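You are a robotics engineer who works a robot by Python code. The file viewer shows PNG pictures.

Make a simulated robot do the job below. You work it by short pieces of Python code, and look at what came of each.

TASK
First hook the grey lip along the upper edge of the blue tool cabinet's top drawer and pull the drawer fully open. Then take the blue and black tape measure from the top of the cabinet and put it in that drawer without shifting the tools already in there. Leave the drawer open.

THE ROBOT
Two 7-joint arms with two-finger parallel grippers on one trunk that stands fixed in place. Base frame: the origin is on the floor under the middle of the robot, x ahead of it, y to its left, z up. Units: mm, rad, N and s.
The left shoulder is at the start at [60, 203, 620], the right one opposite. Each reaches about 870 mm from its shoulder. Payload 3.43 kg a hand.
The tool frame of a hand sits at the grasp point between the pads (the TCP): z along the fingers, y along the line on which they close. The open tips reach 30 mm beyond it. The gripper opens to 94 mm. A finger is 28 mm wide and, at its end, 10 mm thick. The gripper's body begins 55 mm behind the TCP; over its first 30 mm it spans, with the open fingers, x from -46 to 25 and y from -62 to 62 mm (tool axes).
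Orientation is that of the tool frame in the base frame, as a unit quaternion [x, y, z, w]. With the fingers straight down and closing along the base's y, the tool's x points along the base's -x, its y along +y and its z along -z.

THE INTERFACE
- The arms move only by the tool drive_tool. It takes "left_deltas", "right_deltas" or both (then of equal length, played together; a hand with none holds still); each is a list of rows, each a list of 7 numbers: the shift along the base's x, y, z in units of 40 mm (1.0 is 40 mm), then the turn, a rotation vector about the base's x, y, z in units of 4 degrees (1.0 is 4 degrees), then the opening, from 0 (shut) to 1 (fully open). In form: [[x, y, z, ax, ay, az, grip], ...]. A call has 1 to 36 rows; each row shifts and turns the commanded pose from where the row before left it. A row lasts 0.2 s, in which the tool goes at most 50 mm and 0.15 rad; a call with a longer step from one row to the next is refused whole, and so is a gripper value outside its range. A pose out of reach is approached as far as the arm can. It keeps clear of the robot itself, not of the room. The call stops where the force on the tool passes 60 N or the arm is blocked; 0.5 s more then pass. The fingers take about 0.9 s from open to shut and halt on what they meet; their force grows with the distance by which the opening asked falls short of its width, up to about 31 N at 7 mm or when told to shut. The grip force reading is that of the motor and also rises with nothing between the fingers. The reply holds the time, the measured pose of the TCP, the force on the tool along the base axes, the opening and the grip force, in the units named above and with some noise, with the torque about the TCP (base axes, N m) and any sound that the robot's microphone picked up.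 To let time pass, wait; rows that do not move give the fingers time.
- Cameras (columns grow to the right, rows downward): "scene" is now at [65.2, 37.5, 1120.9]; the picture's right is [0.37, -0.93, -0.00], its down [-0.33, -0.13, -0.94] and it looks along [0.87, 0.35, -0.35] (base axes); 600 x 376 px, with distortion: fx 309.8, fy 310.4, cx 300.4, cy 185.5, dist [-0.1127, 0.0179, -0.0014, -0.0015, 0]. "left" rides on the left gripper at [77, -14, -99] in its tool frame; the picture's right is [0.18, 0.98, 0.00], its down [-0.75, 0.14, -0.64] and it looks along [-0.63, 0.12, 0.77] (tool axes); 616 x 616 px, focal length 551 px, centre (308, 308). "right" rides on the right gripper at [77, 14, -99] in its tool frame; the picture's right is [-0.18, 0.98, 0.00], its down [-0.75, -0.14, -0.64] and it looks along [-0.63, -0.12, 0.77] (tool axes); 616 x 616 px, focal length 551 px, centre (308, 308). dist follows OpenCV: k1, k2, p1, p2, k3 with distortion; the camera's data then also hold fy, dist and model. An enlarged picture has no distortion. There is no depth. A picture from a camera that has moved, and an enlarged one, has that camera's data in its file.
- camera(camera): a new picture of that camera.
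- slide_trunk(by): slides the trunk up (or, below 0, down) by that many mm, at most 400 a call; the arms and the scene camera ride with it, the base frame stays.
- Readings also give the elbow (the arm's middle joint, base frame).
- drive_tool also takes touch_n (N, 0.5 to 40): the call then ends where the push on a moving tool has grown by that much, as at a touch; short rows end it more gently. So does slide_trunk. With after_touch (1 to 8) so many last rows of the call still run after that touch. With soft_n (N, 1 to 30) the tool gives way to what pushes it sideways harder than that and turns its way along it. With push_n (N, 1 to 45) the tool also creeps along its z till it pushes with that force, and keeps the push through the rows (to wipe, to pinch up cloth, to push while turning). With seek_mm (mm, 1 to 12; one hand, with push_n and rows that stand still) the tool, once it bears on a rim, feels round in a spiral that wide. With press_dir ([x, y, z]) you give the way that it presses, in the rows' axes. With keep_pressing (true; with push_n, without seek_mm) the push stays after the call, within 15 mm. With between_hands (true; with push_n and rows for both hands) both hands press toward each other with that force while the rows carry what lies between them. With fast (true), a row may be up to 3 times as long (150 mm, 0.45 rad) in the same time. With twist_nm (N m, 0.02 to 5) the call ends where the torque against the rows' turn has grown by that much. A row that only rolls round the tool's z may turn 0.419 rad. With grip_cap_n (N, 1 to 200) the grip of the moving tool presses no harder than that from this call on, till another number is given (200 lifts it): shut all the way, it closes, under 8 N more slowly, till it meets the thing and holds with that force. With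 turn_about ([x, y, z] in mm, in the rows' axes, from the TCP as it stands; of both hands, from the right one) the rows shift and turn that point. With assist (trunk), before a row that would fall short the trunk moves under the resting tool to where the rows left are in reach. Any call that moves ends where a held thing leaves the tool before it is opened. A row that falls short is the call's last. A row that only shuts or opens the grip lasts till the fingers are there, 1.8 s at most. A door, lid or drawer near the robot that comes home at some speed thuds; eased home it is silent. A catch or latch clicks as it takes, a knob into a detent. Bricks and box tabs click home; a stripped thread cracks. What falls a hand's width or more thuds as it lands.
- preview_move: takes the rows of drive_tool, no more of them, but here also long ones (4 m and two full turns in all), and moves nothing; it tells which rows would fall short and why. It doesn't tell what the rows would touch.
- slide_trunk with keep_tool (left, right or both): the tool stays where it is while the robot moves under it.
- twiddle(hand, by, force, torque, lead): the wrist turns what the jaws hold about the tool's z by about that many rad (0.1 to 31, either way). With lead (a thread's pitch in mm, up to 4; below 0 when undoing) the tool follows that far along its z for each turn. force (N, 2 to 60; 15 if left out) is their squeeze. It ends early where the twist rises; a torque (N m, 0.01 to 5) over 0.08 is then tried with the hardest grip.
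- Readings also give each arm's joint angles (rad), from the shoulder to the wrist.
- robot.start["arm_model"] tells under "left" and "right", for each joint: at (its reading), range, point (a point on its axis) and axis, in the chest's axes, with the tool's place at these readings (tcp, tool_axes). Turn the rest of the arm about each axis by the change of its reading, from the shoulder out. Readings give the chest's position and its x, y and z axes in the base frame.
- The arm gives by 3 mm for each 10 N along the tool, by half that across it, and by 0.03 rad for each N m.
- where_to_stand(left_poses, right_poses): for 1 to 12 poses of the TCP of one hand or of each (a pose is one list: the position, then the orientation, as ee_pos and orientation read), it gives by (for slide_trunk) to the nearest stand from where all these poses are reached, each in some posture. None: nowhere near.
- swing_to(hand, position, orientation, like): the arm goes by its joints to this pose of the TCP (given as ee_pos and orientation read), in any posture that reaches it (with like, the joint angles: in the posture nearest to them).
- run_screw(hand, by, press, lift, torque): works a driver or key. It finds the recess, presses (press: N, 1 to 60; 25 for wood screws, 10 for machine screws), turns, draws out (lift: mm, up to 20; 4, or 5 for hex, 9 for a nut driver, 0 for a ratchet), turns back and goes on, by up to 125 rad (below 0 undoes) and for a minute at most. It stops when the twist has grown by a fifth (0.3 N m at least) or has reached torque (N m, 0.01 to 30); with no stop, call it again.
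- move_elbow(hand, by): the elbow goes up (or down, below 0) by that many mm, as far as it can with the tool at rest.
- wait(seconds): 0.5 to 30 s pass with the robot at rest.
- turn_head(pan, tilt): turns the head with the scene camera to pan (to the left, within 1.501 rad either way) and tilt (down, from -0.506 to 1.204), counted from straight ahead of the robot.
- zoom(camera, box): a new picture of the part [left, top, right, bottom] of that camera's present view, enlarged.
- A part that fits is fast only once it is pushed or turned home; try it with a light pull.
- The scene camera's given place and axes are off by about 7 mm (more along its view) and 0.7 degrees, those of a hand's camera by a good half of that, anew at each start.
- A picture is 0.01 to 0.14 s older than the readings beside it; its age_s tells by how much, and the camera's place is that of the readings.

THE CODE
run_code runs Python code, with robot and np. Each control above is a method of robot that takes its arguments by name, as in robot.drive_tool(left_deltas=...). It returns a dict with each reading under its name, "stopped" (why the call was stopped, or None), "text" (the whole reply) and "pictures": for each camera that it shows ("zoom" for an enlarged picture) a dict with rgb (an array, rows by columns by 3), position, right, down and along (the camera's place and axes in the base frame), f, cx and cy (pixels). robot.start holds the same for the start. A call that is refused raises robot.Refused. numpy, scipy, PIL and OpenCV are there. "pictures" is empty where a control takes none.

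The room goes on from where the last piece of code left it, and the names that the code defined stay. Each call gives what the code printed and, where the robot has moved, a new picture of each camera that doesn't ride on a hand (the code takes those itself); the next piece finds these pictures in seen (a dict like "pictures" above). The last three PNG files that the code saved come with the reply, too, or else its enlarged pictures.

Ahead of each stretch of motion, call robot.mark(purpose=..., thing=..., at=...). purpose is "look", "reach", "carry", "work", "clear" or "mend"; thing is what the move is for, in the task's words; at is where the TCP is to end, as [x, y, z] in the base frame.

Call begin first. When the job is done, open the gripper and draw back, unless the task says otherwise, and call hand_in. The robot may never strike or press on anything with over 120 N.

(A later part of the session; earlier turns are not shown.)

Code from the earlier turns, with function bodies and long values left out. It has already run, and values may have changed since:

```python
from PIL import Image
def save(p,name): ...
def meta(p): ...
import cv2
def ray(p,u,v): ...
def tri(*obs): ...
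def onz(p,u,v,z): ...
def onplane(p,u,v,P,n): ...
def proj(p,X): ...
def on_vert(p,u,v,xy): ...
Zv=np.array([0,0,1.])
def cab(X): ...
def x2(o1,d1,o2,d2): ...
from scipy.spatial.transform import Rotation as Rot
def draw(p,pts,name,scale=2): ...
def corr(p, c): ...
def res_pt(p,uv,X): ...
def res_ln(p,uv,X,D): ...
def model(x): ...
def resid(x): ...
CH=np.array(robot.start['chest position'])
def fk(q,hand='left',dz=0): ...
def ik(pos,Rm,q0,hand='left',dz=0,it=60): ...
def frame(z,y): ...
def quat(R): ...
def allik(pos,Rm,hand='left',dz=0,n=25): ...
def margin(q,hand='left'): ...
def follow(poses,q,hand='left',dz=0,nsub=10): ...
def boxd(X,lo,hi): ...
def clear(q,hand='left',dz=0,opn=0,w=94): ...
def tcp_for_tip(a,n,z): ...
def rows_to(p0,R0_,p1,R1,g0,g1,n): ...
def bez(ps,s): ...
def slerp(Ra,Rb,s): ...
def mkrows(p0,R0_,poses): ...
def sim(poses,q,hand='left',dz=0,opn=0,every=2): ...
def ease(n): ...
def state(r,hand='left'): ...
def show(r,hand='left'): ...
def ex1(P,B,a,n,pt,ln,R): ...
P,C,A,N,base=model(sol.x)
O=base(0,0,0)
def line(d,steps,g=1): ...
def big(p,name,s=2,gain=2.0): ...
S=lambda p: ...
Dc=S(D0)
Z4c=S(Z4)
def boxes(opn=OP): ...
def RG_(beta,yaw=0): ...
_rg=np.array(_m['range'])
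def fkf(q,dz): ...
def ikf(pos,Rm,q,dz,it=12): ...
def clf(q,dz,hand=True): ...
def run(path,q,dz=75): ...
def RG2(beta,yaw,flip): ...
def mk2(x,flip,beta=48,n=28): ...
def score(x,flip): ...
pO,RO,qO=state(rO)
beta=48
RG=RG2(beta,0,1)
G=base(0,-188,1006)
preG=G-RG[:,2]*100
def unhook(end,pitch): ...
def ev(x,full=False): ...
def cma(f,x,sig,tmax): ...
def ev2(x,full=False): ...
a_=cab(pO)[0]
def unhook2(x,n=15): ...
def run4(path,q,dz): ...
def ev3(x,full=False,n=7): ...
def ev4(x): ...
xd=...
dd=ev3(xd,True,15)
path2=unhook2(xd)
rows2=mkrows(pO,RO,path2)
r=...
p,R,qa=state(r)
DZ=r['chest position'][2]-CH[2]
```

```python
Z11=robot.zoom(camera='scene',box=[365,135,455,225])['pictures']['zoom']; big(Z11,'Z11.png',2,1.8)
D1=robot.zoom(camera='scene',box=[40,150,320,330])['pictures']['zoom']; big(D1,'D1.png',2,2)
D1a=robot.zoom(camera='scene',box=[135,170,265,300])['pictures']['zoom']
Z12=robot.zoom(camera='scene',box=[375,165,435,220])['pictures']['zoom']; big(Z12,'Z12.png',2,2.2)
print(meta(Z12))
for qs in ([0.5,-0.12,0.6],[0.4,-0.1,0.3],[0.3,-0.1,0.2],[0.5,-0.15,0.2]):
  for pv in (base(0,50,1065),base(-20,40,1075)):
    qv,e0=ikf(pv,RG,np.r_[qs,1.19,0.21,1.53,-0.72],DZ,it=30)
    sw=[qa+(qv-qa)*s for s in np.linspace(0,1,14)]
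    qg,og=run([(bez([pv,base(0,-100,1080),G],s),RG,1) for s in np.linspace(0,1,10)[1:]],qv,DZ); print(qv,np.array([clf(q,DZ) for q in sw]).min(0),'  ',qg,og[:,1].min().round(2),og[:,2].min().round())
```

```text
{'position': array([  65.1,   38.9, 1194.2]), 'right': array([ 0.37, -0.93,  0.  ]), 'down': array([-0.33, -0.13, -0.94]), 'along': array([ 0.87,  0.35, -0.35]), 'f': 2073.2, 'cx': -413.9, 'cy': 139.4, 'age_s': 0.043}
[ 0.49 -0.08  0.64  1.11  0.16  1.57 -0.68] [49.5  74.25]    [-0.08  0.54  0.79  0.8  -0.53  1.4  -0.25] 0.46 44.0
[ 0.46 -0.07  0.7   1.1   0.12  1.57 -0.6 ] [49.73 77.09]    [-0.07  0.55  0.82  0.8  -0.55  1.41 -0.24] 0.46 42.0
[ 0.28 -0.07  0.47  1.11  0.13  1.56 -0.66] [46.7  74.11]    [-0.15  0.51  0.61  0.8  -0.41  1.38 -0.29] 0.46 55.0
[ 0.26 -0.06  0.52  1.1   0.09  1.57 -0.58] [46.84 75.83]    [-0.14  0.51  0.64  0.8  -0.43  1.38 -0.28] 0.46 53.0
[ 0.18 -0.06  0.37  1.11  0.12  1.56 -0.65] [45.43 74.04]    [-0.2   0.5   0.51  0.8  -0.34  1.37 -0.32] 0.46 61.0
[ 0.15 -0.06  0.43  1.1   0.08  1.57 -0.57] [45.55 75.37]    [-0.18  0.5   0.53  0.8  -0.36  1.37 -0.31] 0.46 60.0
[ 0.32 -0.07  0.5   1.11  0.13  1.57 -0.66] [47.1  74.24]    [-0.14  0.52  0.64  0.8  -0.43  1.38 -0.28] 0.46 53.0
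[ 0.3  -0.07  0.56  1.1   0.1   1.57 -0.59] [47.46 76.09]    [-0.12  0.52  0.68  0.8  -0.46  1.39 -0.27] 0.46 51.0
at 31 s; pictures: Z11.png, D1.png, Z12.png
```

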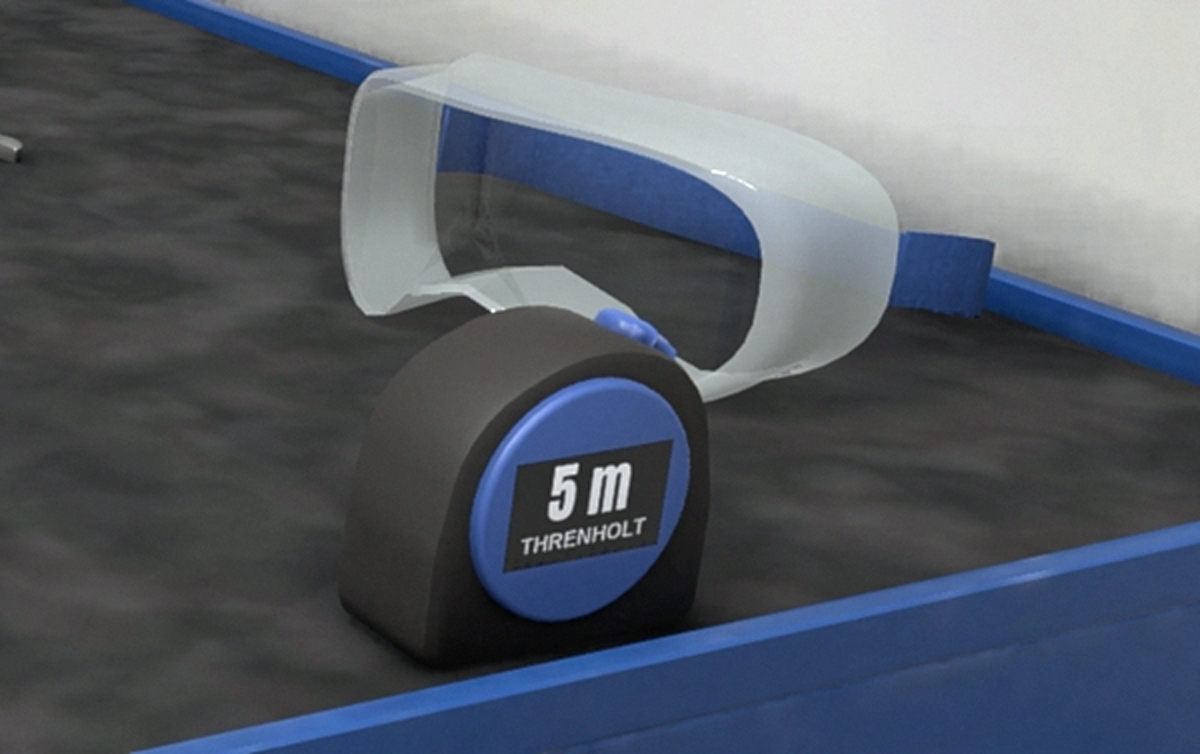

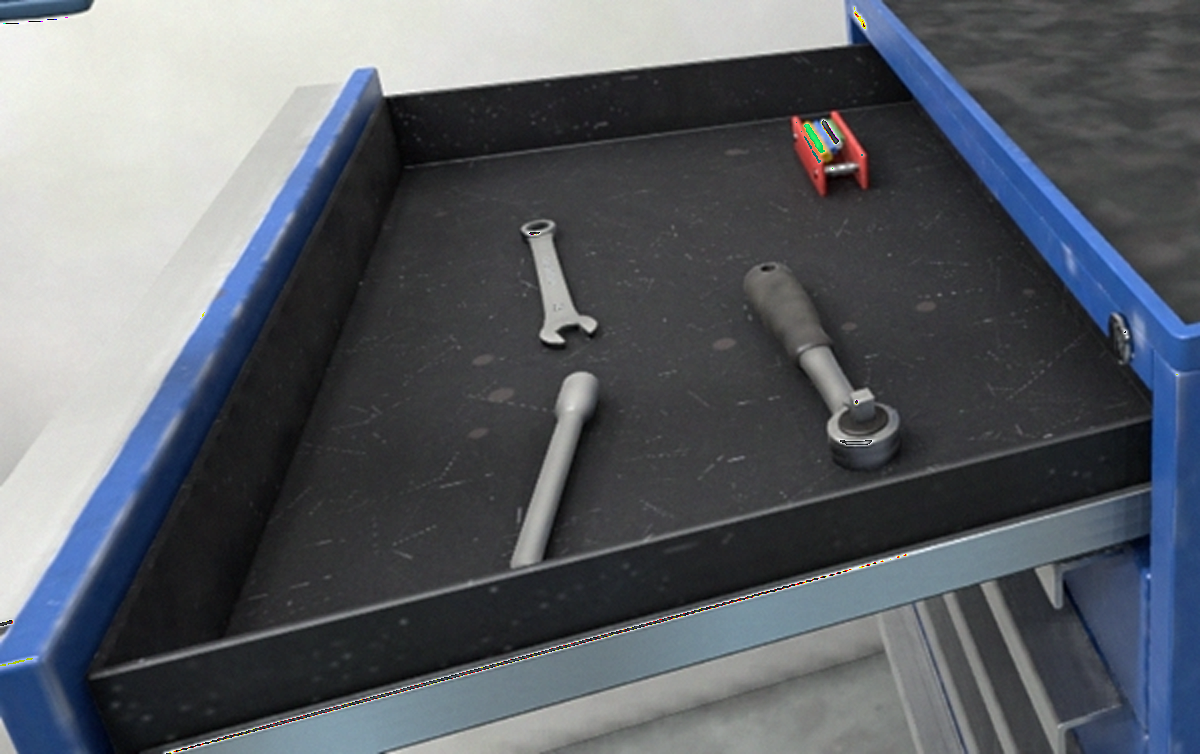

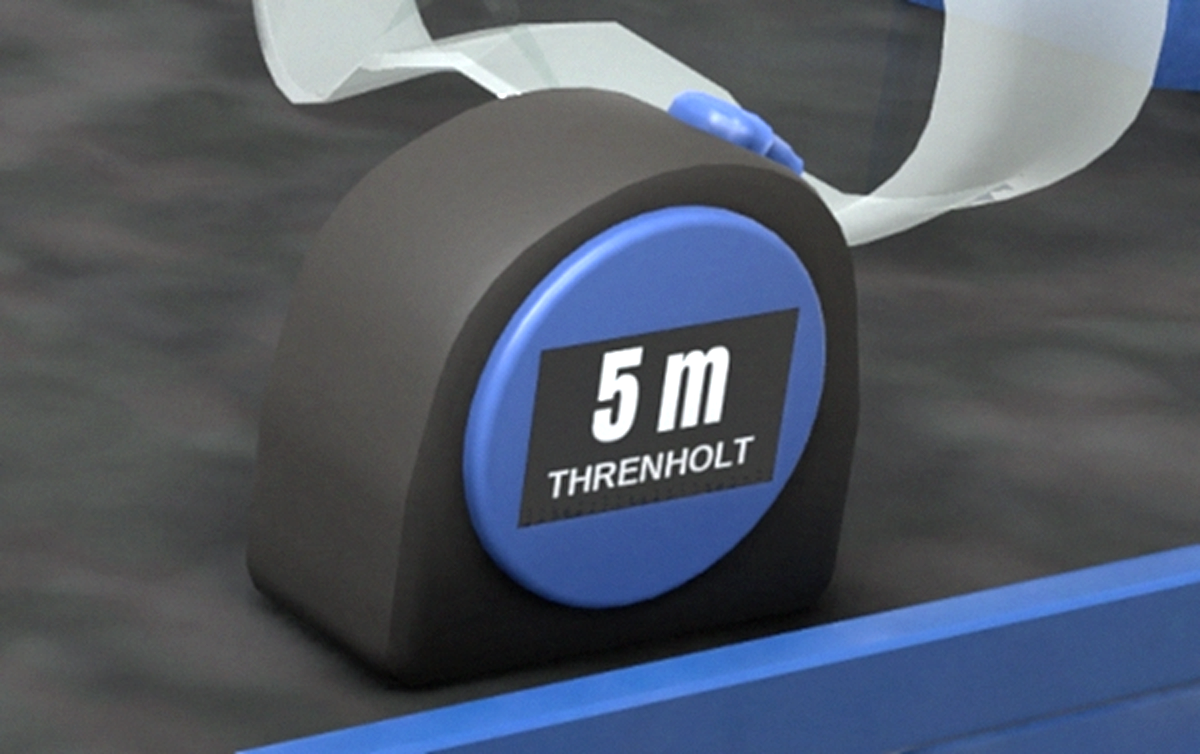

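```python
Z12c=S(Z12); D1c=S(D1)
lab=[]
for u1,u2 in [((281,173),(541,351)),((405,159),(799,307)),((395,246),(772,482)),((270,263),(519,528))]:
    X,e=tri((Z4c,*u1),(Z12c,u2[0]/2,u2[1]/2)); lab.append(X); print(cab(X),e)
for (ua,ub) in [((541,351),(799,307)),((519,528),(772,482))]:
    a1=onz(Z12c,ua[0]/2,ua[1]/2,1000);b1=onz(Z12c,ub[0]/2,ub[1]/2,1000); d=cab(b1)-cab(a1); print('heading off -N',np.degrees(np.arctan2(d[0],-d[1])))
for z in (957,960,963):
    b=[onz(Z12c,u/2,v/2,z) for u,v in [(250,592),(395,692),(828,607)]]; print(z,[cab(x) for x in b])
for nm,u0,u1 in [('ring',(565,224),(538,229)),('hex r',(889,196),(866,189)),('hex l',(847,200),(823,196)),('spot',(745,320),(724,344)),('spot2',(522,361),(500,395)),('farcorner',(438,178),(404,168)),('hole',(790,251),(767,269))]:
    X,e=tri((Dc,u0[0]/2,u0[1]/2),(D1c,u1[0]/2,u1[1]/2)); print(nm,cab(X),e,cab(onz(D1c,u1[0]/2,u1[1]/2,845)))
Z11c=S(Z11); print('goggles',[cab(onz(Z11c,u/2,v/2,960)) for u,v in [(370,315),(705,402),(975,318)]])
```

```text
[ -24.9 -162.7 1006.6] [0.2, 0.2]
[ -25.8 -201.9 1006.7] [0.1, 0.1]
[ -28.6 -199.6  984.3] [0.3, 0.3]
[ -24.7 -162.9  982.8] [0.2, 0.2]
heading off -N -0.9853339489779352
heading off -N -1.4441255309358552
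957 [array([  16.8, -156.3,  957. ]), array([ -14.8, -155.6,  957. ]), array([ -16.4, -224.4,  957. ])]
960 [array([  11.7, -152.3,  960. ]), array([ -19.5, -151.5,  960. ]), array([ -21.1, -219.5,  960. ])]
963 [array([   6.5, -148.3,  963. ]), array([ -24.2, -147.5,  963. ]), array([ -25.8, -214.6,  963. ])]
ring [402.1 250.8 864. ] [0.1, 0.1] [447.4 255.3 845. ]
hex r [416.5  30.9 850.5] [0.3, 0.3] [429.3  28.3 845. ]
hex l [402.6  64.2 856.1] [0.1, 0.1] [428.5  60.7 845. ]
spot [221.8 150.7 852.9] [0.4, 0.4] [235.9 149.9 845. ]
spot2 [211.9 263.6 853.8] [0.0, 0.0] [227.3 266.1 845. ]
farcorner [582.9 352.  855.1] [0.4, 0.4] [611.8 357.9 845. ]
hole [257.1 119.5 877.4] [0.1, 0.1] [323.  114.7 845. ]
goggles [array([ 175. , -281.7,  960. ]), array([  81.5, -319.5,  960. ]), array([ 105.1, -442.3,  960. ])]
at 31 s; pictures: none, as the robot has not moved
```

```python
RG=RG2(48,-1.2,1); G=base(-5,-174,1008); pv=base(-5,45,1070)
qv,e0=ikf(pv,RG,np.array([0.32,-0.07,0.52,1.1,0.12,1.57,-0.62]),DZ,it=30)
robot.mark(purpose='reach',thing="tape measure",at=[float(v) for v in G])
r=robot.swing_to(hand='left',position=[float(v) for v in pv],orientation=[float(v) for v in quat(RG)],like=[float(v) for v in qv]); show(r); print(qv)
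L3=robot.camera(camera='left')['pictures']['left']; save(L3,'L3.png')
```

```text
t 34.3 stopped None | tcp [ 422.1  220.6 1071.1] cab [  -5.2   44.8 1071.1] | F(a,n,z) [ 0.14 -0.42  0.2 ] tq [-0.03, 0.0, 0.01] | w 93.9 0.1 | q [ 0.43 -0.05  0.64  1.07  0.12  1.59 -0.65] elbow [-189.5  348.1 1020.2] chest [1.0, 0.9, 694.0] {}
[ 0.31 -0.05  0.53  1.08  0.12  1.58 -0.65]
at 34 s; pictures: scene, L3.png
```

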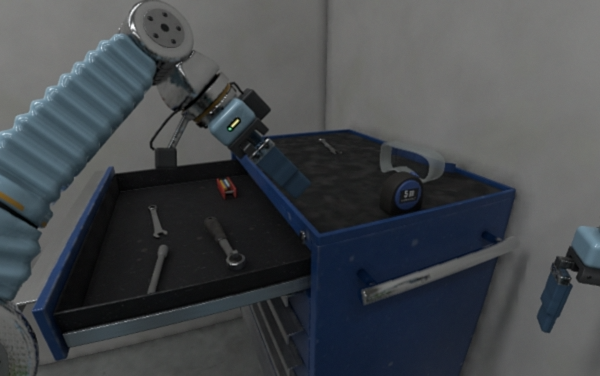

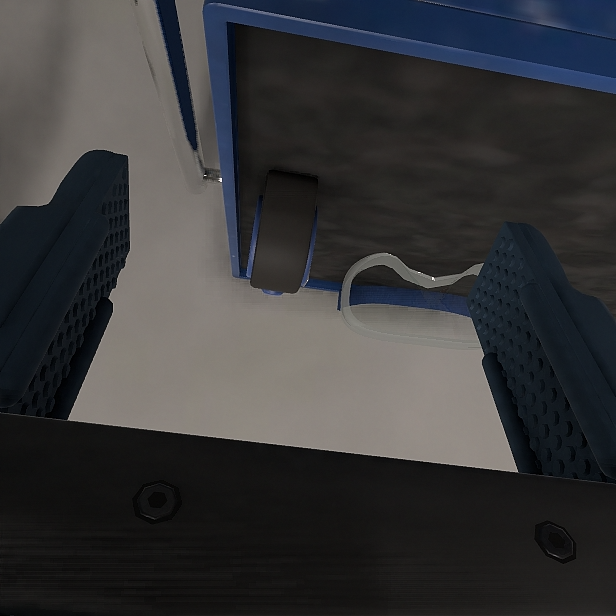

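```python
rV=r; pV,RV,qV=state(r)
Lc=lambda p:corr(p,C['l'])
ZL3=robot.zoom(camera='left',box=[205,150,365,310])['pictures']['zoom']; big(ZL3,'ZL3.png',1.5,2.5)
Z13=robot.zoom(camera='scene',box=[130,60,320,210])['pictures']['zoom']
draw(S(Z13),[pV+RV@[77,-14,-99]]+[pV+RV@[x,y,28] for x in(-14,14) for y in(-57,47)]+[pV+RV@[x,-50,z] for x in(-46,25) for z in(-55,-85)],'a.png')
L3c=Lc(L3)
print(tri((L3c,318,176),(Z12c,250/2,592/2)),tri((L3c,268,169),(Z12c,395/2,692/2)))
for X in (tri((L3c,318,176),(Z12c,250/2,592/2))[0],tri((L3c,268,169),(Z12c,395/2,692/2))[0]): print(cab(X))
print([cab(onplane(L3c,u,v,base(0,-184,0),N)) for u,v in [(253,238),(315,247),(280,292)]])
```

```text
(array([571. ,  92.1, 960.8]), [0.0, 0.0]) (array([549.3,  70.8, 961.1]), [0.7, 0.7])
[  10.4 -151.2  960.8]
[ -20.  -151.1  961.1]
[array([ -23.3, -184. ,  996.1]), array([  17.2, -184. ,  995.8]), array([  -1.5, -184. , 1028.6])]
at 34 s; pictures: ZL3.png, a.png
```

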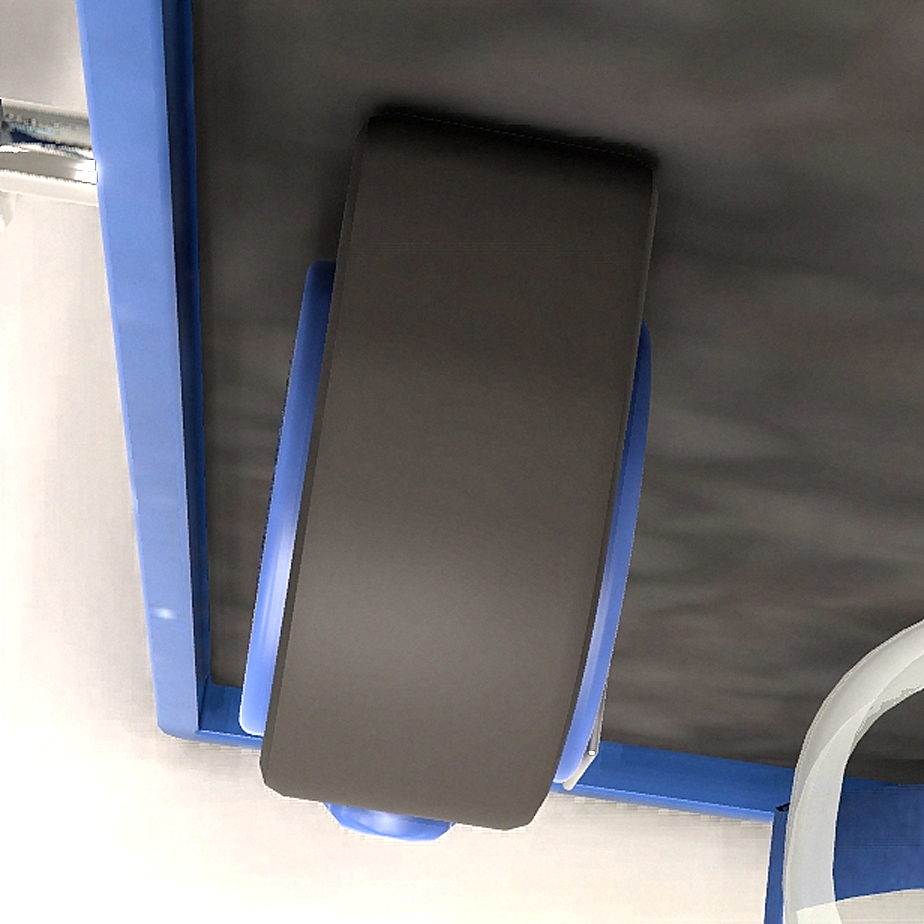

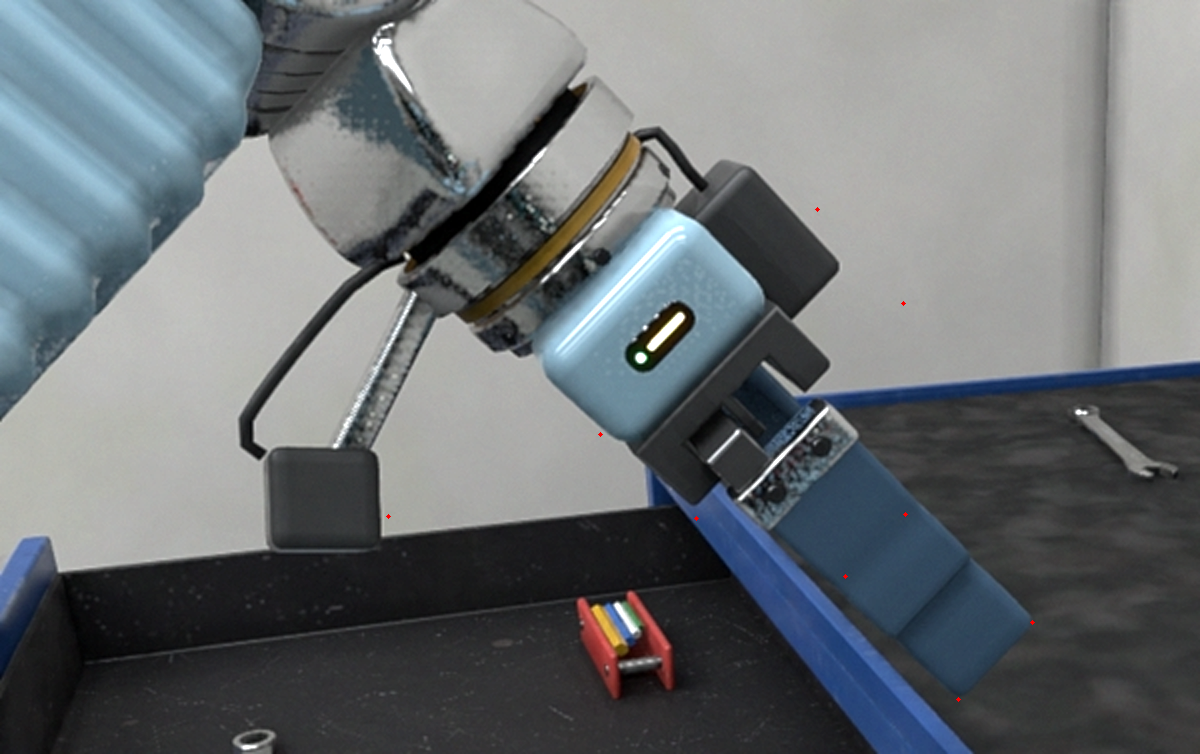

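```python
G=base(-3,-175,1008)
es=ease(13)
path3=[(bez([pV,base(-3,-70,1075),G-RG[:,2]*60,G],s),slerp(RV,RG,s),1-0.27*min(1,s*1.6)) for s in es]
qg,og=run(path3,qV,DZ); print(qg,og[:,1].min(),og[:,2].min())
rows3=mkrows(pV,RV,path3); print(np.linalg.norm(np.array(rows3)[:,:3],axis=1)*40)
pr=robot.preview_move(left_deltas=rows3)['text']; print(pr)
if pr.startswith('every'):
    r=robot.drive_tool(left_deltas=rows3); show(r)
    L4=robot.camera(camera='left')['pictures']['left']; big(L4,'L4.png',1.3,1.8)
    Z14=robot.zoom(camera='scene',box=[310,110,450,240])['pictures']['zoom']; big(Z14,'Z14.png',1.6,1.8)
```

```text
[-0.06  0.49  0.75  0.85 -0.46  1.39 -0.28] 0.43202625993861754 49.72725853312723
[10.31 19.8  27.76 25.58 23.6  21.82 20.27 18.97 17.92 17.15 16.64 10.95  5.46]
every row is in reach
t 37.9 stopped None | tcp [ 578.4   66.6 1006.8] cab [  -2.3 -174.6 1006.8] | F(a,n,z) [0.14 0.28 1.3 ] tq [0.02, -0.02, 0.03] | w 68.7 0.0 | q [-0.11  0.47  0.62  0.85 -0.36  1.38 -0.32] elbow [-105.9  207.4  986.2] chest [1.4, 0.7, 693.7] {}
at 38 s; pictures: scene, L4.png, Z14.png
```

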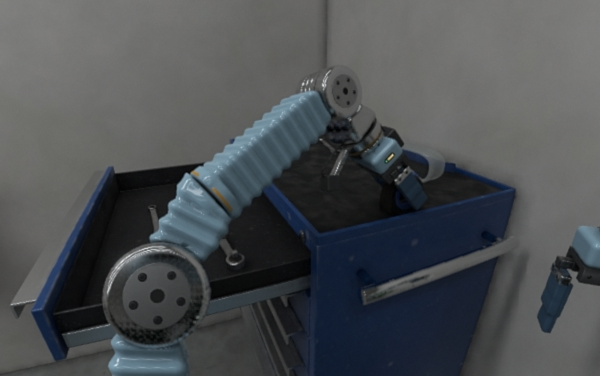

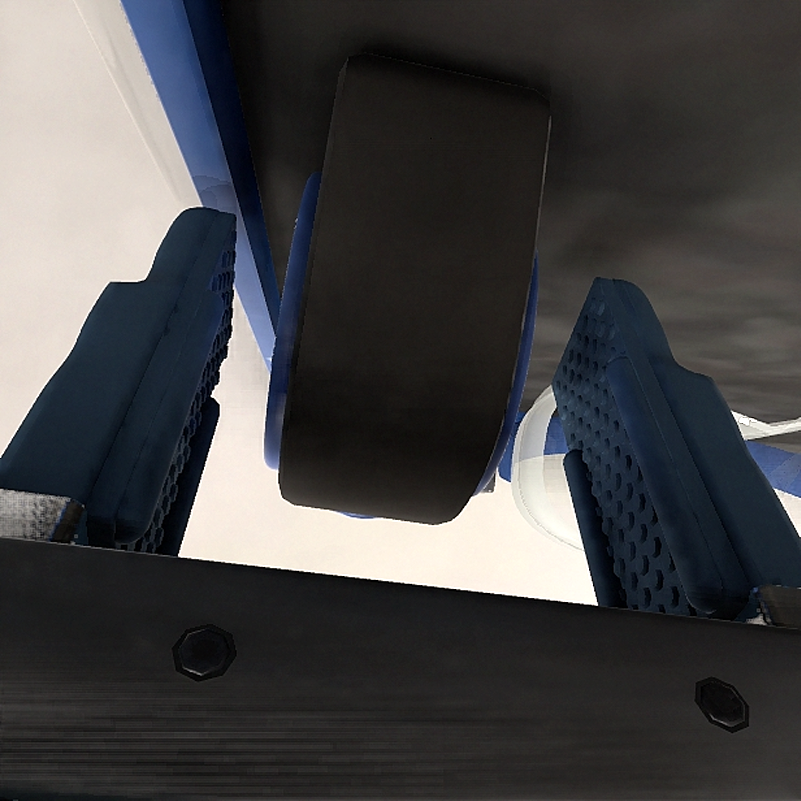

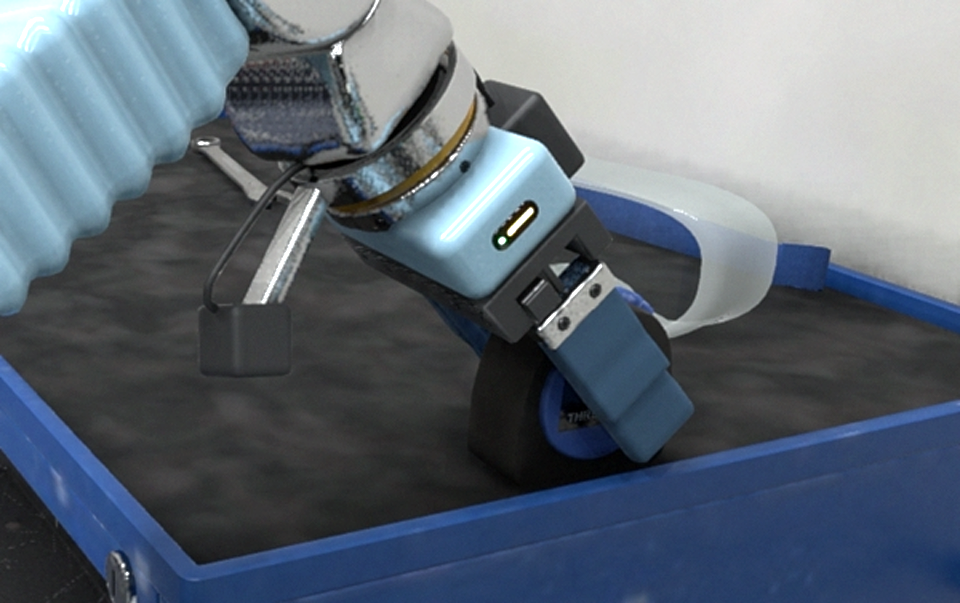

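```python
r=robot.drive_tool(left_deltas=[[0,0,0,0,0,0,0]]); show(r)
rG=r; pG,RGm,qG=state(r); hT=pG[2]-960.5; print('TCP above base',hT)
L5=robot.camera(camera='left')['pictures']['left']; big(L5,'L5.png',1.3,1.8)
def carry(yaw,aa,nn,zz,n=24):
    RPl=Rot.from_rotvec([0,0,np.radians(yaw)]).as_matrix()@RGm; Pl=base(aa,nn,zz)
    es=ease(n)
    return [(bez([pG,pG+[0,0,75],base(40,-20,1090),base(aa-70,nn+15,1080),Pl+[0,0,70],Pl],s),slerp(RGm,RPl,np.clip((s-0.05)/0.8,0,1)),0) for s in es]
for yaw,aa,nn in [(91,365,158),(80,365,158),(70,360,165)]:
    pth=carry(yaw,aa,nn,925); q,o=run(pth+[(pth[-1][0]-[0,0,32],pth[-1][1],0)],qG,DZ); print(yaw,q,cab(fkf(q,DZ)[2][3]),o[:,0].max().round(3),o[:,1].min().round(2),o[:,2].round(),o[:,4].max())
    print(robot.preview_move(left_deltas=mkrows(pG,RGm,pth+[(pth[-1][0]-[0,0,35],pth[-1][1],0)]))['text'])
print(np.array([cab(p[0]) for p in pth]).round().T)
```

```text
t 38.7 stopped None | tcp [ 578.1   66.7 1007.1] cab [  -2.4 -174.3 1007.1] | F(a,n,z) [-0.07 -0.07  1.  ] tq [0.05, -0.07, 0.04] | w 36.6 30.8 | q [-0.11  0.46  0.62  0.85 -0.36  1.38 -0.32] elbow [-105.9  207.4  986.2] chest [1.3, 0.7, 693.8] {}
TCP above base 46.60000000000002
91 [ 0.24  1.13  0.1   0.03 -0.73  1.94 -0.2 ] [ 27.4 142.  776.6] 1.032 0.0 [ 57.  58.  65.  72.  76.  79.  81.  83.  83.  82.  79.  73.  65.  55.  43.  26.   8. -12. -34. -43. -52. -52. -52. -52. -52.] 0.22068713250788075
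every row is in reach
80 [ 0.43  0.38  0.18  0.92 -0.57  1.02  0.26] [-55.3 298.5 960.1] 0.001 0.26 [ 57.  58.  64.  70.  74.  77.  78.  79.  79.  77.  74.  68.  59.  48.  34.  17.  -1. -17. -26. -24. -18. -12.  -7.  -4.   9.] 0.1892373452707875
every row is in reach
70 [ 0.54  0.35  0.26  0.94 -0.42  1.    0.01] [-58.4 315.4 961.4] 0.001 0.26 [ 57.  58.  63.  69.  72.  74.  76.  76.  76.  74.  70.  64.  55.  44.  28.  11.  -6. -18. -19. -16. -13.  -8.  -3.  -1.   8.] 0.1825484766234925
every row is in reach
[[  -2.   -1.    2.    9.   19.   32.   49.   69.   91.  116.  143.  170.  198.  225.  251.  276.  298.  317.  333.  345.  354.  358.  360.  360.]
 [-174. -171. -162. -149. -130. -109.  -85.  -59.  -32.   -4.   22.   48.   72.   94.  113.  129.  142.  152.  159.  163.  165.  165.  165.  165.]
 [1013. 1023. 1036. 1047. 1056. 1062. 1067. 1070. 1071. 1070. 1067. 1063. 1057. 1049. 1040. 1029. 1017. 1004.  989.  974.  957.  941.  930.  925.]]
at 39 s; pictures: scene, L5.png
```

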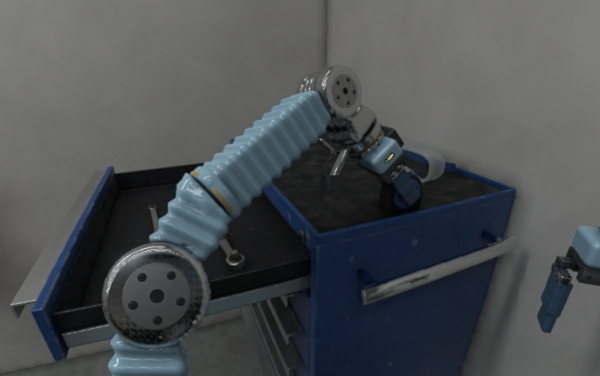

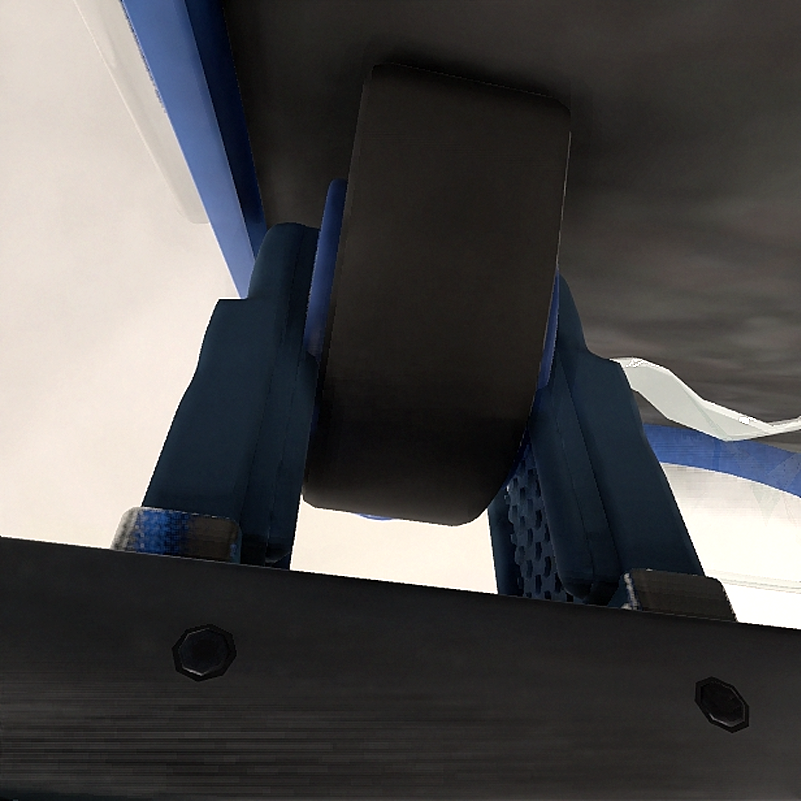

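```python
def topview(p,z,name=None,sc=1.5,a0_=-40,a1=660,n0=-60,n1=400,gain=2.2):
    aa,nn=np.meshgrid(np.arange(a1,a0_,-1/sc),np.arange(n1,n0,-1/sc),indexing='ij')
    X=O+aa[...,None]*A+nn[...,None]*N+z*Zv-p['position']; w=X@p['along']
    im=cv2.remap(p['rgb'],(p['cx']+p['f']*(X@p['right'])/w).astype(np.float32),(p['cy']+p['f']*(X@p['down'])/w).astype(np.float32),cv2.INTER_CUBIC)
    im=np.clip(im.astype(float)*gain,0,255).astype(np.uint8)
    for a in range(0,a1,50):
        if a>a0_: y=int((a1-a)*sc); cv2.line(im,(0,y),(im.shape[1],y),(0,160,0),1); cv2.putText(im,str(a),(2,y-2),0,0.4,(255,255,0),1)
    for n in range(0,n1,50):
        if n>n0: x=int((n1-n)*sc); cv2.line(im,(x,0),(x,im.shape[0]),(0,160,0),1); cv2.putText(im,str(n),(x+2,12),0,0.4,(255,255,0),1)
    if name: Image.fromarray(im).save(name)
    return im
topview(D1c,853,'top.png')
def carry(yaw,aa,nn,zz,n=24):
    RPl=Rot.from_rotvec([0,0,np.radians(yaw)]).as_matrix()@RGm; Pl=base(aa,nn,zz)
    return [(bez([pG,pG+[0,0,70],base(10,-30,1080),base(aa*0.45,nn+20,1060),base(aa-25,nn+3,zz+35),Pl],s),slerp(RGm,RPl,np.clip((s-0.05)/0.75,0,1)),0) for s in ease(n)]
for yaw,aa,nn in [(85,345,175),(85,330,178),(91,180,172),(91,150,295)]:
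    pth=carry(yaw,aa,nn,925); q,o=run(pth+[(pth[-1][0]-[0,0,30],pth[-1][1],0)],qG,DZ); print(yaw,aa,nn,q,cab(fkf(q,DZ)[2][3]),o[:,0].max().round(3),o[:,1].min().round(2),o[:,2].round())
```

```text
85 345 175 [ 0.37  0.29  0.08  1.06 -0.6   0.99  0.38] [-79.7 308.  977.9] 0.001 0.55 [ 57.  58.  66.  74.  80.  86.  93.  99. 105. 109. 112. 113. 114. 112. 105.  96.  86.  76.  65.  53.  44.  36.  31.  29.  32.]
85 330 178 [ 0.36  0.23  0.08  1.15 -0.61  0.96  0.4 ] [-94.5 316.4 986.8] 0.001 0.55 [ 57.  58.  66.  74.  80.  86.  93. 100. 107. 110. 113. 116. 117. 116. 110. 101.  92.  81.  72.  62.  54.  46.  43.  42.  42.]
91 180 172 [ 0.21 -0.14  0.14  1.71 -0.86  1.01  0.87] [-204.3  373.9 1020.4] 0.001 0.56 [ 57.  58.  67.  75.  82.  90.  98. 107. 115. 119. 125. 132. 139. 145. 147. 142. 135. 126. 119. 112. 105.  94.  87.  85.  55.]
91 150 295 [ 0.32 -0.4  -0.03  1.85 -0.67  0.9   0.53] [-282.1  413.7 1014.9] 0.001 0.56 [ 57.  58.  67.  75.  84.  93. 103. 114. 122. 134. 149. 163. 165. 162. 152. 142. 128. 113.  98.  83.  71.  61.  56.  54.  32.]
at 39 s; pictures: top.png
```

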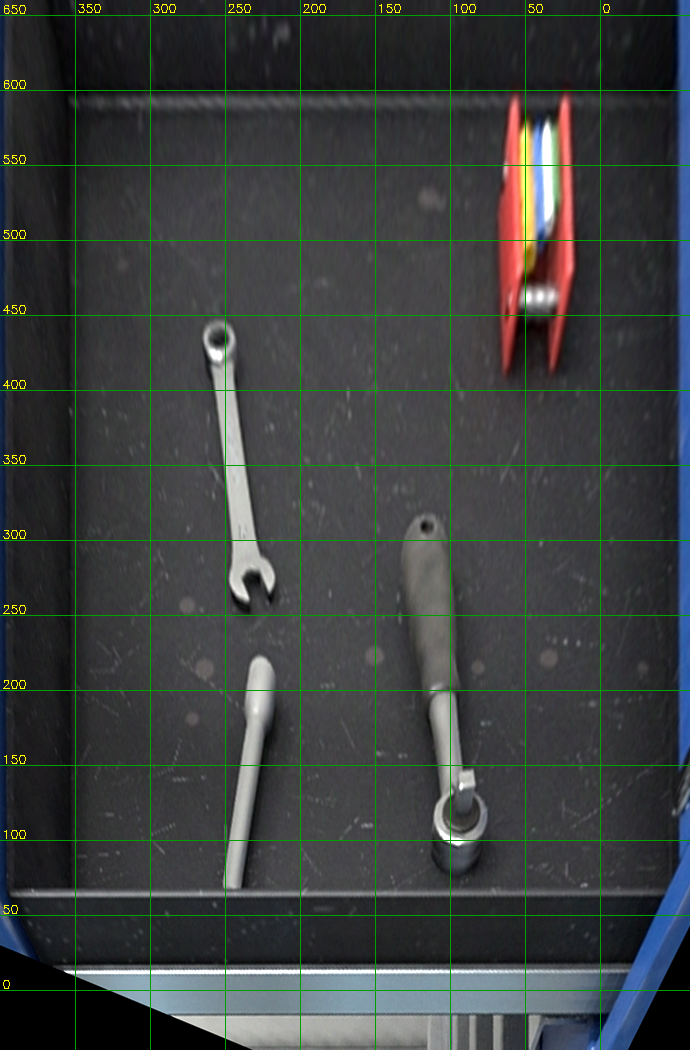

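```python
pth=carry(86,335,174,925,n=26); rows4=mkrows(pG,RGm,pth)
print(np.array([cab(p[0]) for p in pth]).round().T); pr=robot.preview_move(left_deltas=rows4)['text']; print(pr)
robot.mark(purpose='carry',thing="tape measure",at=[float(v) for v in base(335,174,898)])
if pr.startswith('every'):
    r=robot.drive_tool(left_deltas=rows4); show(r); rC=r
    L6=robot.camera(camera='left')['pictures']['left']; Image.fromarray(np.clip(cv2.resize(L6['rgb'][::-1,::-1],None,fx=1.4,fy=1.4)*1.8,0,255).astype(np.uint8)).save('L6.png')
    Z15=robot.zoom(camera='scene',box=[120,130,290,290])['pictures']['zoom']; big(Z15,'Z15.png',1.6,1.8)
```

```text
[[  -2.   -2.   -1.    2.    6.   11.   19.   29.   41.   55.   71.   89.  109.  130.  152.  174.  197.  220.  243.  264.  284.  301.  316.  328.  333.  335.]
 [-174. -172. -165. -153. -138. -120.  -98.  -75.  -50.  -25.    1.   27.   52.   75.   96.  116.  132.  146.  157.  165.  171.  174.  175.  175.  174.  174.]
 [1012. 1020. 1032. 1041. 1048. 1054. 1058. 1060. 1061. 1060. 1057. 1053. 1047. 1041. 1032. 1023. 1013. 1002.  990.  978.  966.  954.  943.  933.  928.  925.]]
every row is in reach
t 45.1 stopped None | tcp [573.3 549.5 924.2] cab [333.6 172.4 924.2] | F(a,n,z) [ 0.99  0.71 -2.7 ] tq [-0.06, 0.04, 0.02] | w 36.6 30.7 | q [ 0.3   0.28  0.04  0.98 -0.6   1.08  0.37] elbow [-84.7 300.5 984.9] chest [1.4, 1.4, 693.7] {}
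at 45 s; pictures: scene, L6.png, Z15.png
```

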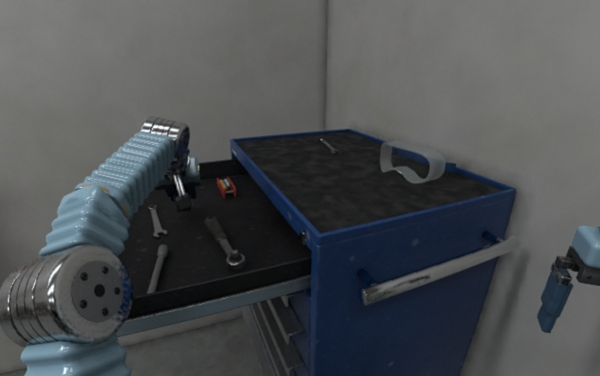

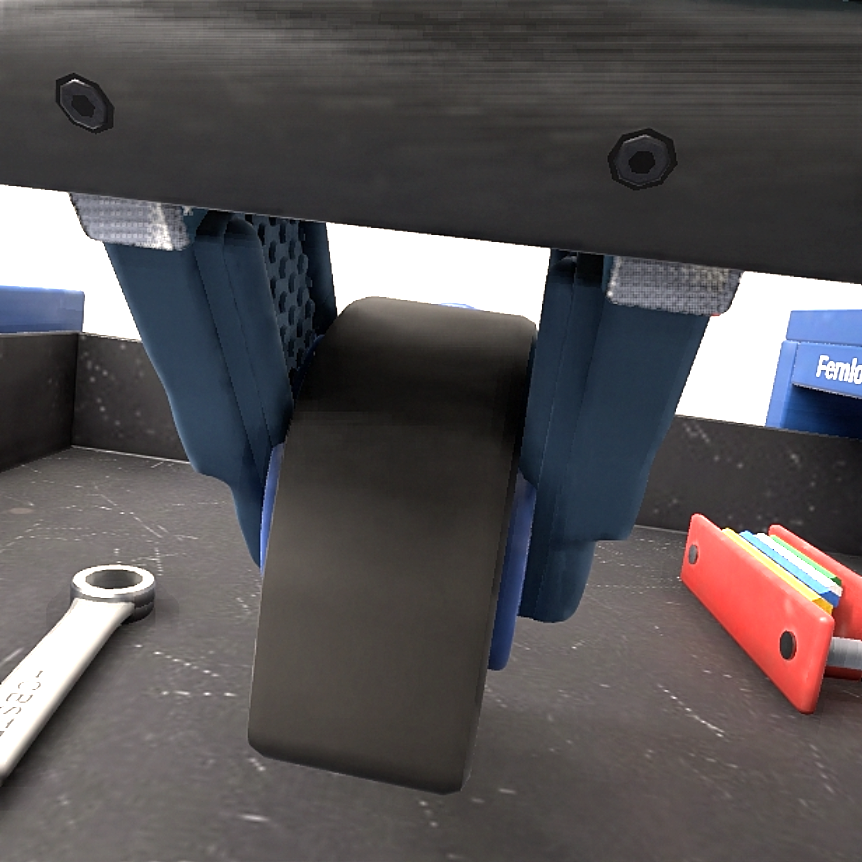

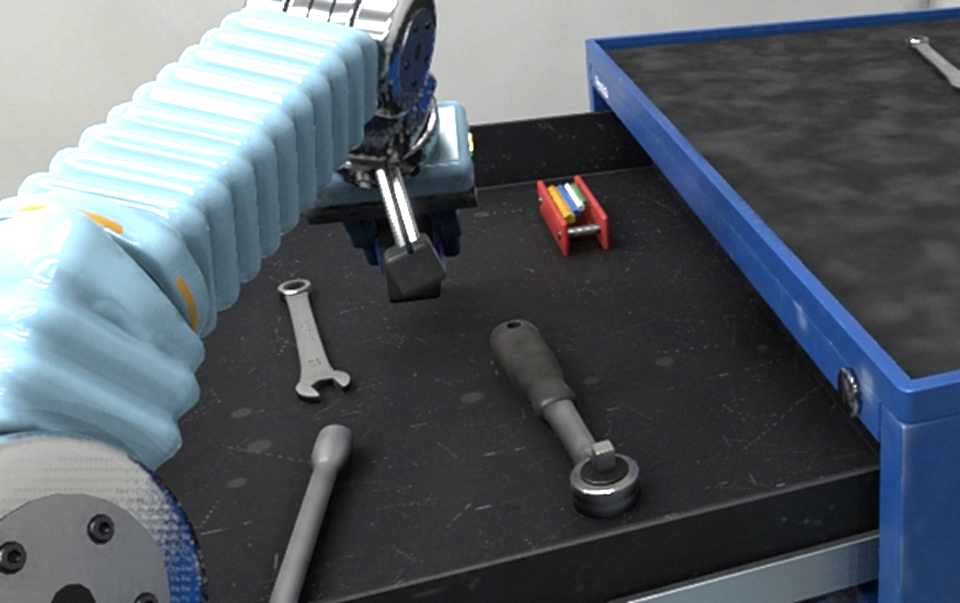

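```python
r=robot.drive_tool(left_deltas=line(-Zv,[5,5,4,3,3,2,2,2,2,2,2,2,2],g=0),touch_n=4); show(r)
L7=robot.camera(camera='left')['pictures']['left']; Image.fromarray(np.clip(cv2.resize(L7['rgb'][::-1,::-1],None,fx=1.4,fy=1.4)*1.6,0,255).astype(np.uint8)).save('L7.png')
```

```text
t 47.8 stopped stopped in row 11 (left hand): the force on the tool changed by as much as was asked; the commanded pose now lies on the row's line, as far along as the tool got | tcp [573.9 550.5 899.4] cab [334.7 172.7 899.4] | F(a,n,z) [ 0.   -0.57 -0.3 ] tq [0.0, 0.01, 0.01] | w 36.6 30.8 | q [ 0.31  0.25  0.03  1.1  -0.6   0.99  0.41] elbow [-89.4 309.5 982.4] chest [1.3, 1.2, 693.7] {}
at 48 s; pictures: scene, L7.png
```

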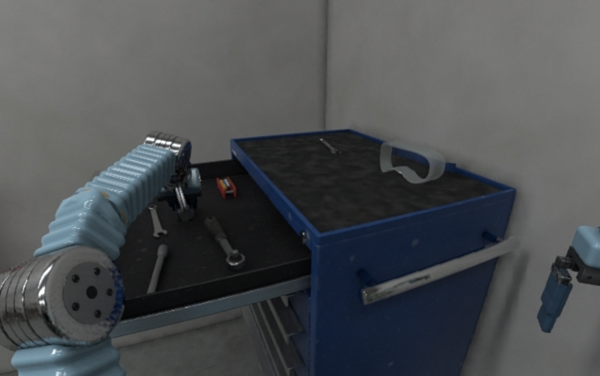

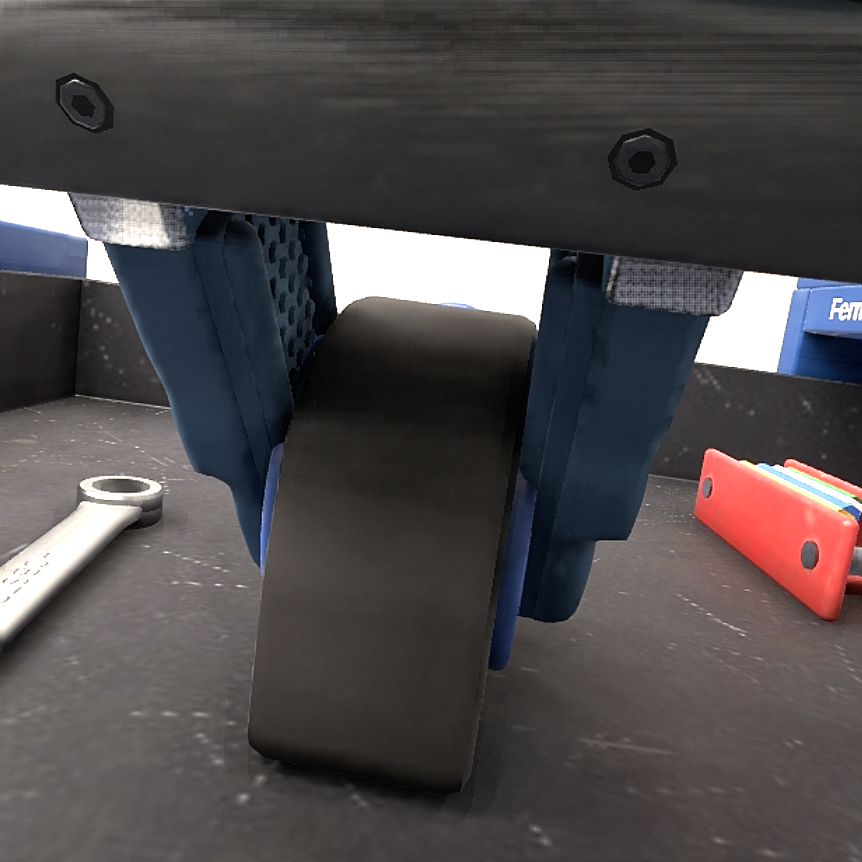

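```python
p,R,q=state(r); pEnd=base(110,230,1050)
es=ease(13)
pth=[(p,R,0.66)]+[(bez([p,p-R[:,2]*110,pEnd],s),R,0.66+0.34*np.clip((s-0.3)/0.4,0,1)) for s in es]
qe,o=run(pth,q,DZ); print(qe,o[:,0].max(),o[:,1].min(),o[:,2].round())
rows5=mkrows(p,R,pth); pr=robot.preview_move(left_deltas=rows5)['text']; print(pr)
robot.mark(purpose='clear',thing="tape measure",at=[float(v) for v in pEnd])
if pr.startswith('every'):
    r=robot.drive_tool(left_deltas=rows5[:1]); show(r)
    if r['left_width']>55:
        r=robot.drive_tool(left_deltas=rows5[1:]); show(r)
    L8=robot.camera(camera='left')['pictures']['left']; Image.fromarray(np.clip(cv2.resize(L8['rgb'][::-1,::-1],None,fx=1.4,fy=1.4)*1.4,0,255).astype(np.uint8)).save('L8.png')
    D2=robot.zoom(camera='scene',box=[135,170,265,300])['pictures']['zoom']
    Image.fromarray(np.clip(np.vstack([D1a['rgb'],D2['rgb']])*2.0,0,255).astype(np.uint8)).resize((900,1131)).save('cmp.png')
```

```text
[ 0.13 -0.26  0.2   1.31 -0.72  1.44  0.51] 0.0013210002434655016 0.5703035787148842 [ 39.  43.  50.  57.  64.  73.  83.  94. 105. 116. 128. 141. 150. 155.]
every row is in reach
t 48.6 stopped None | tcp [574.1 550.2 899.5] cab [334.6 172.4 899.5] | F(a,n,z) [-0.64 -0.22 -0.3 ] tq [-0.03, 0.06, 0.01] | w 62.2 0.0 | q [ 0.31  0.25  0.03  1.1  -0.6   0.99  0.41] elbow [-93.2 307.8 983.8] chest [1.3, 1.3, 693.7] {}
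t 52.4 stopped None | tcp [ 371.9  434.4 1048.8] cab [ 109.4  232.2 1048.8] | F(a,n,z) [0.64 0.22 0.2 ] tq [0.0, 0.03, -0.01] | w 93.9 0.1 | q [ 0.12 -0.26  0.19  1.31 -0.72  1.44  0.51] elbow [-238.1  398.4 1019.2] chest [0.8, 1.1, 693.7] {}
at 52 s; pictures: scene, L8.png, cmp.png
```

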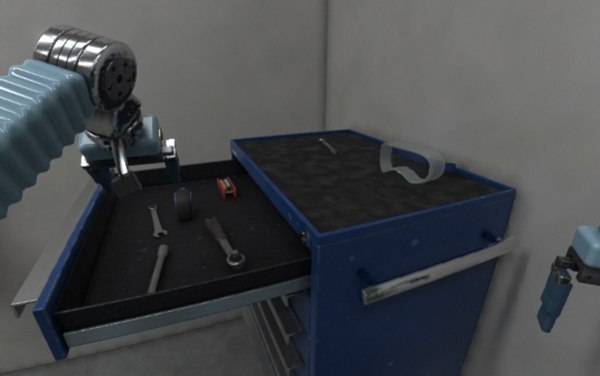

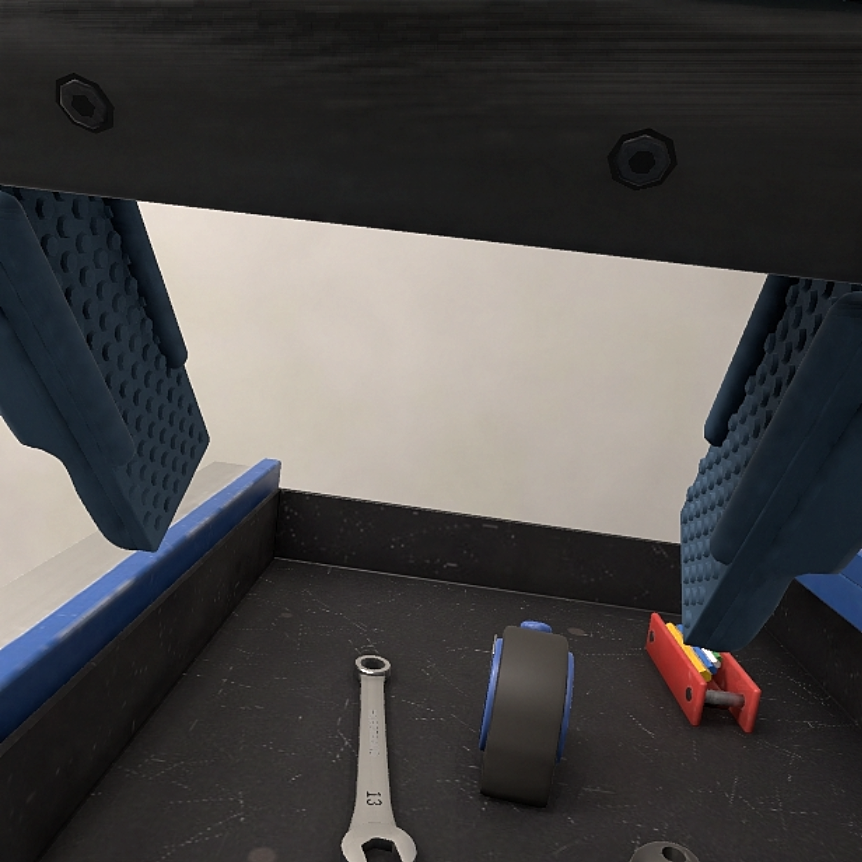

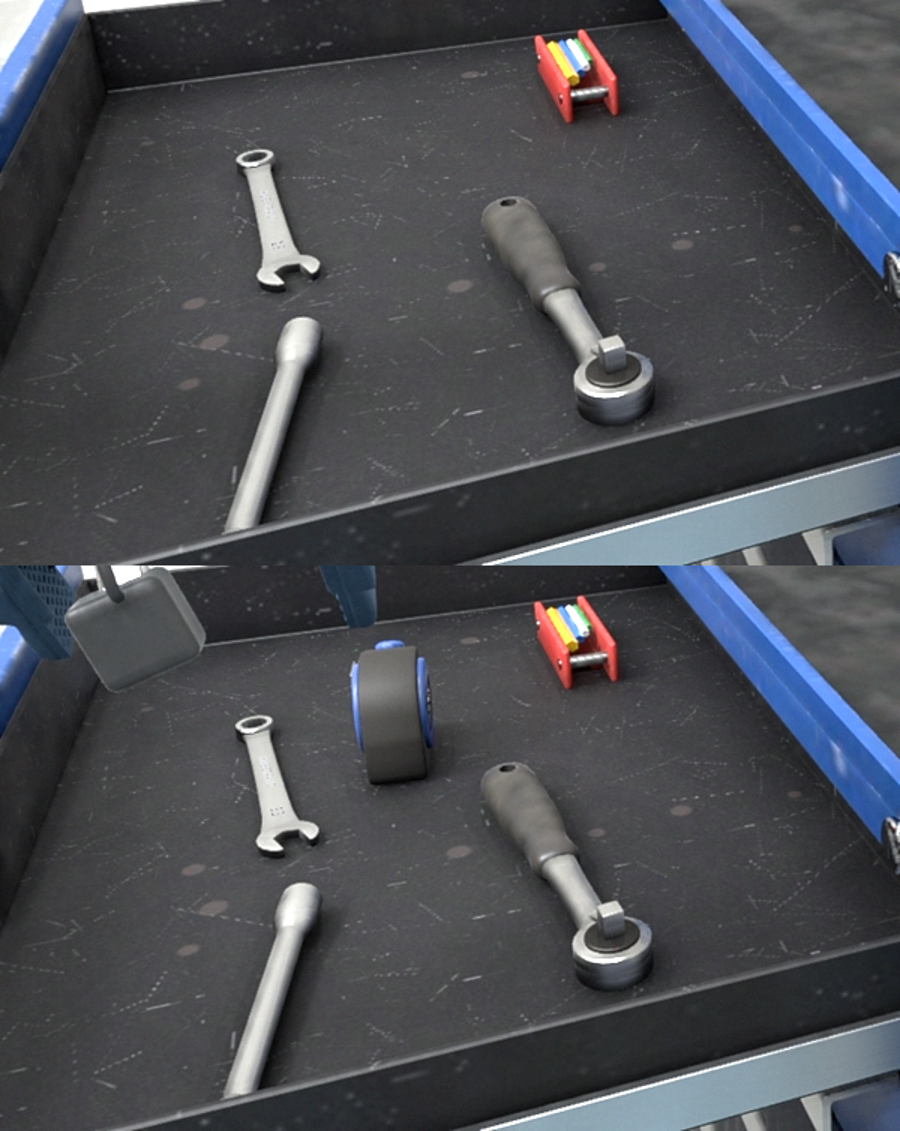

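Request:
hand_in()

```text
Handed in.
```

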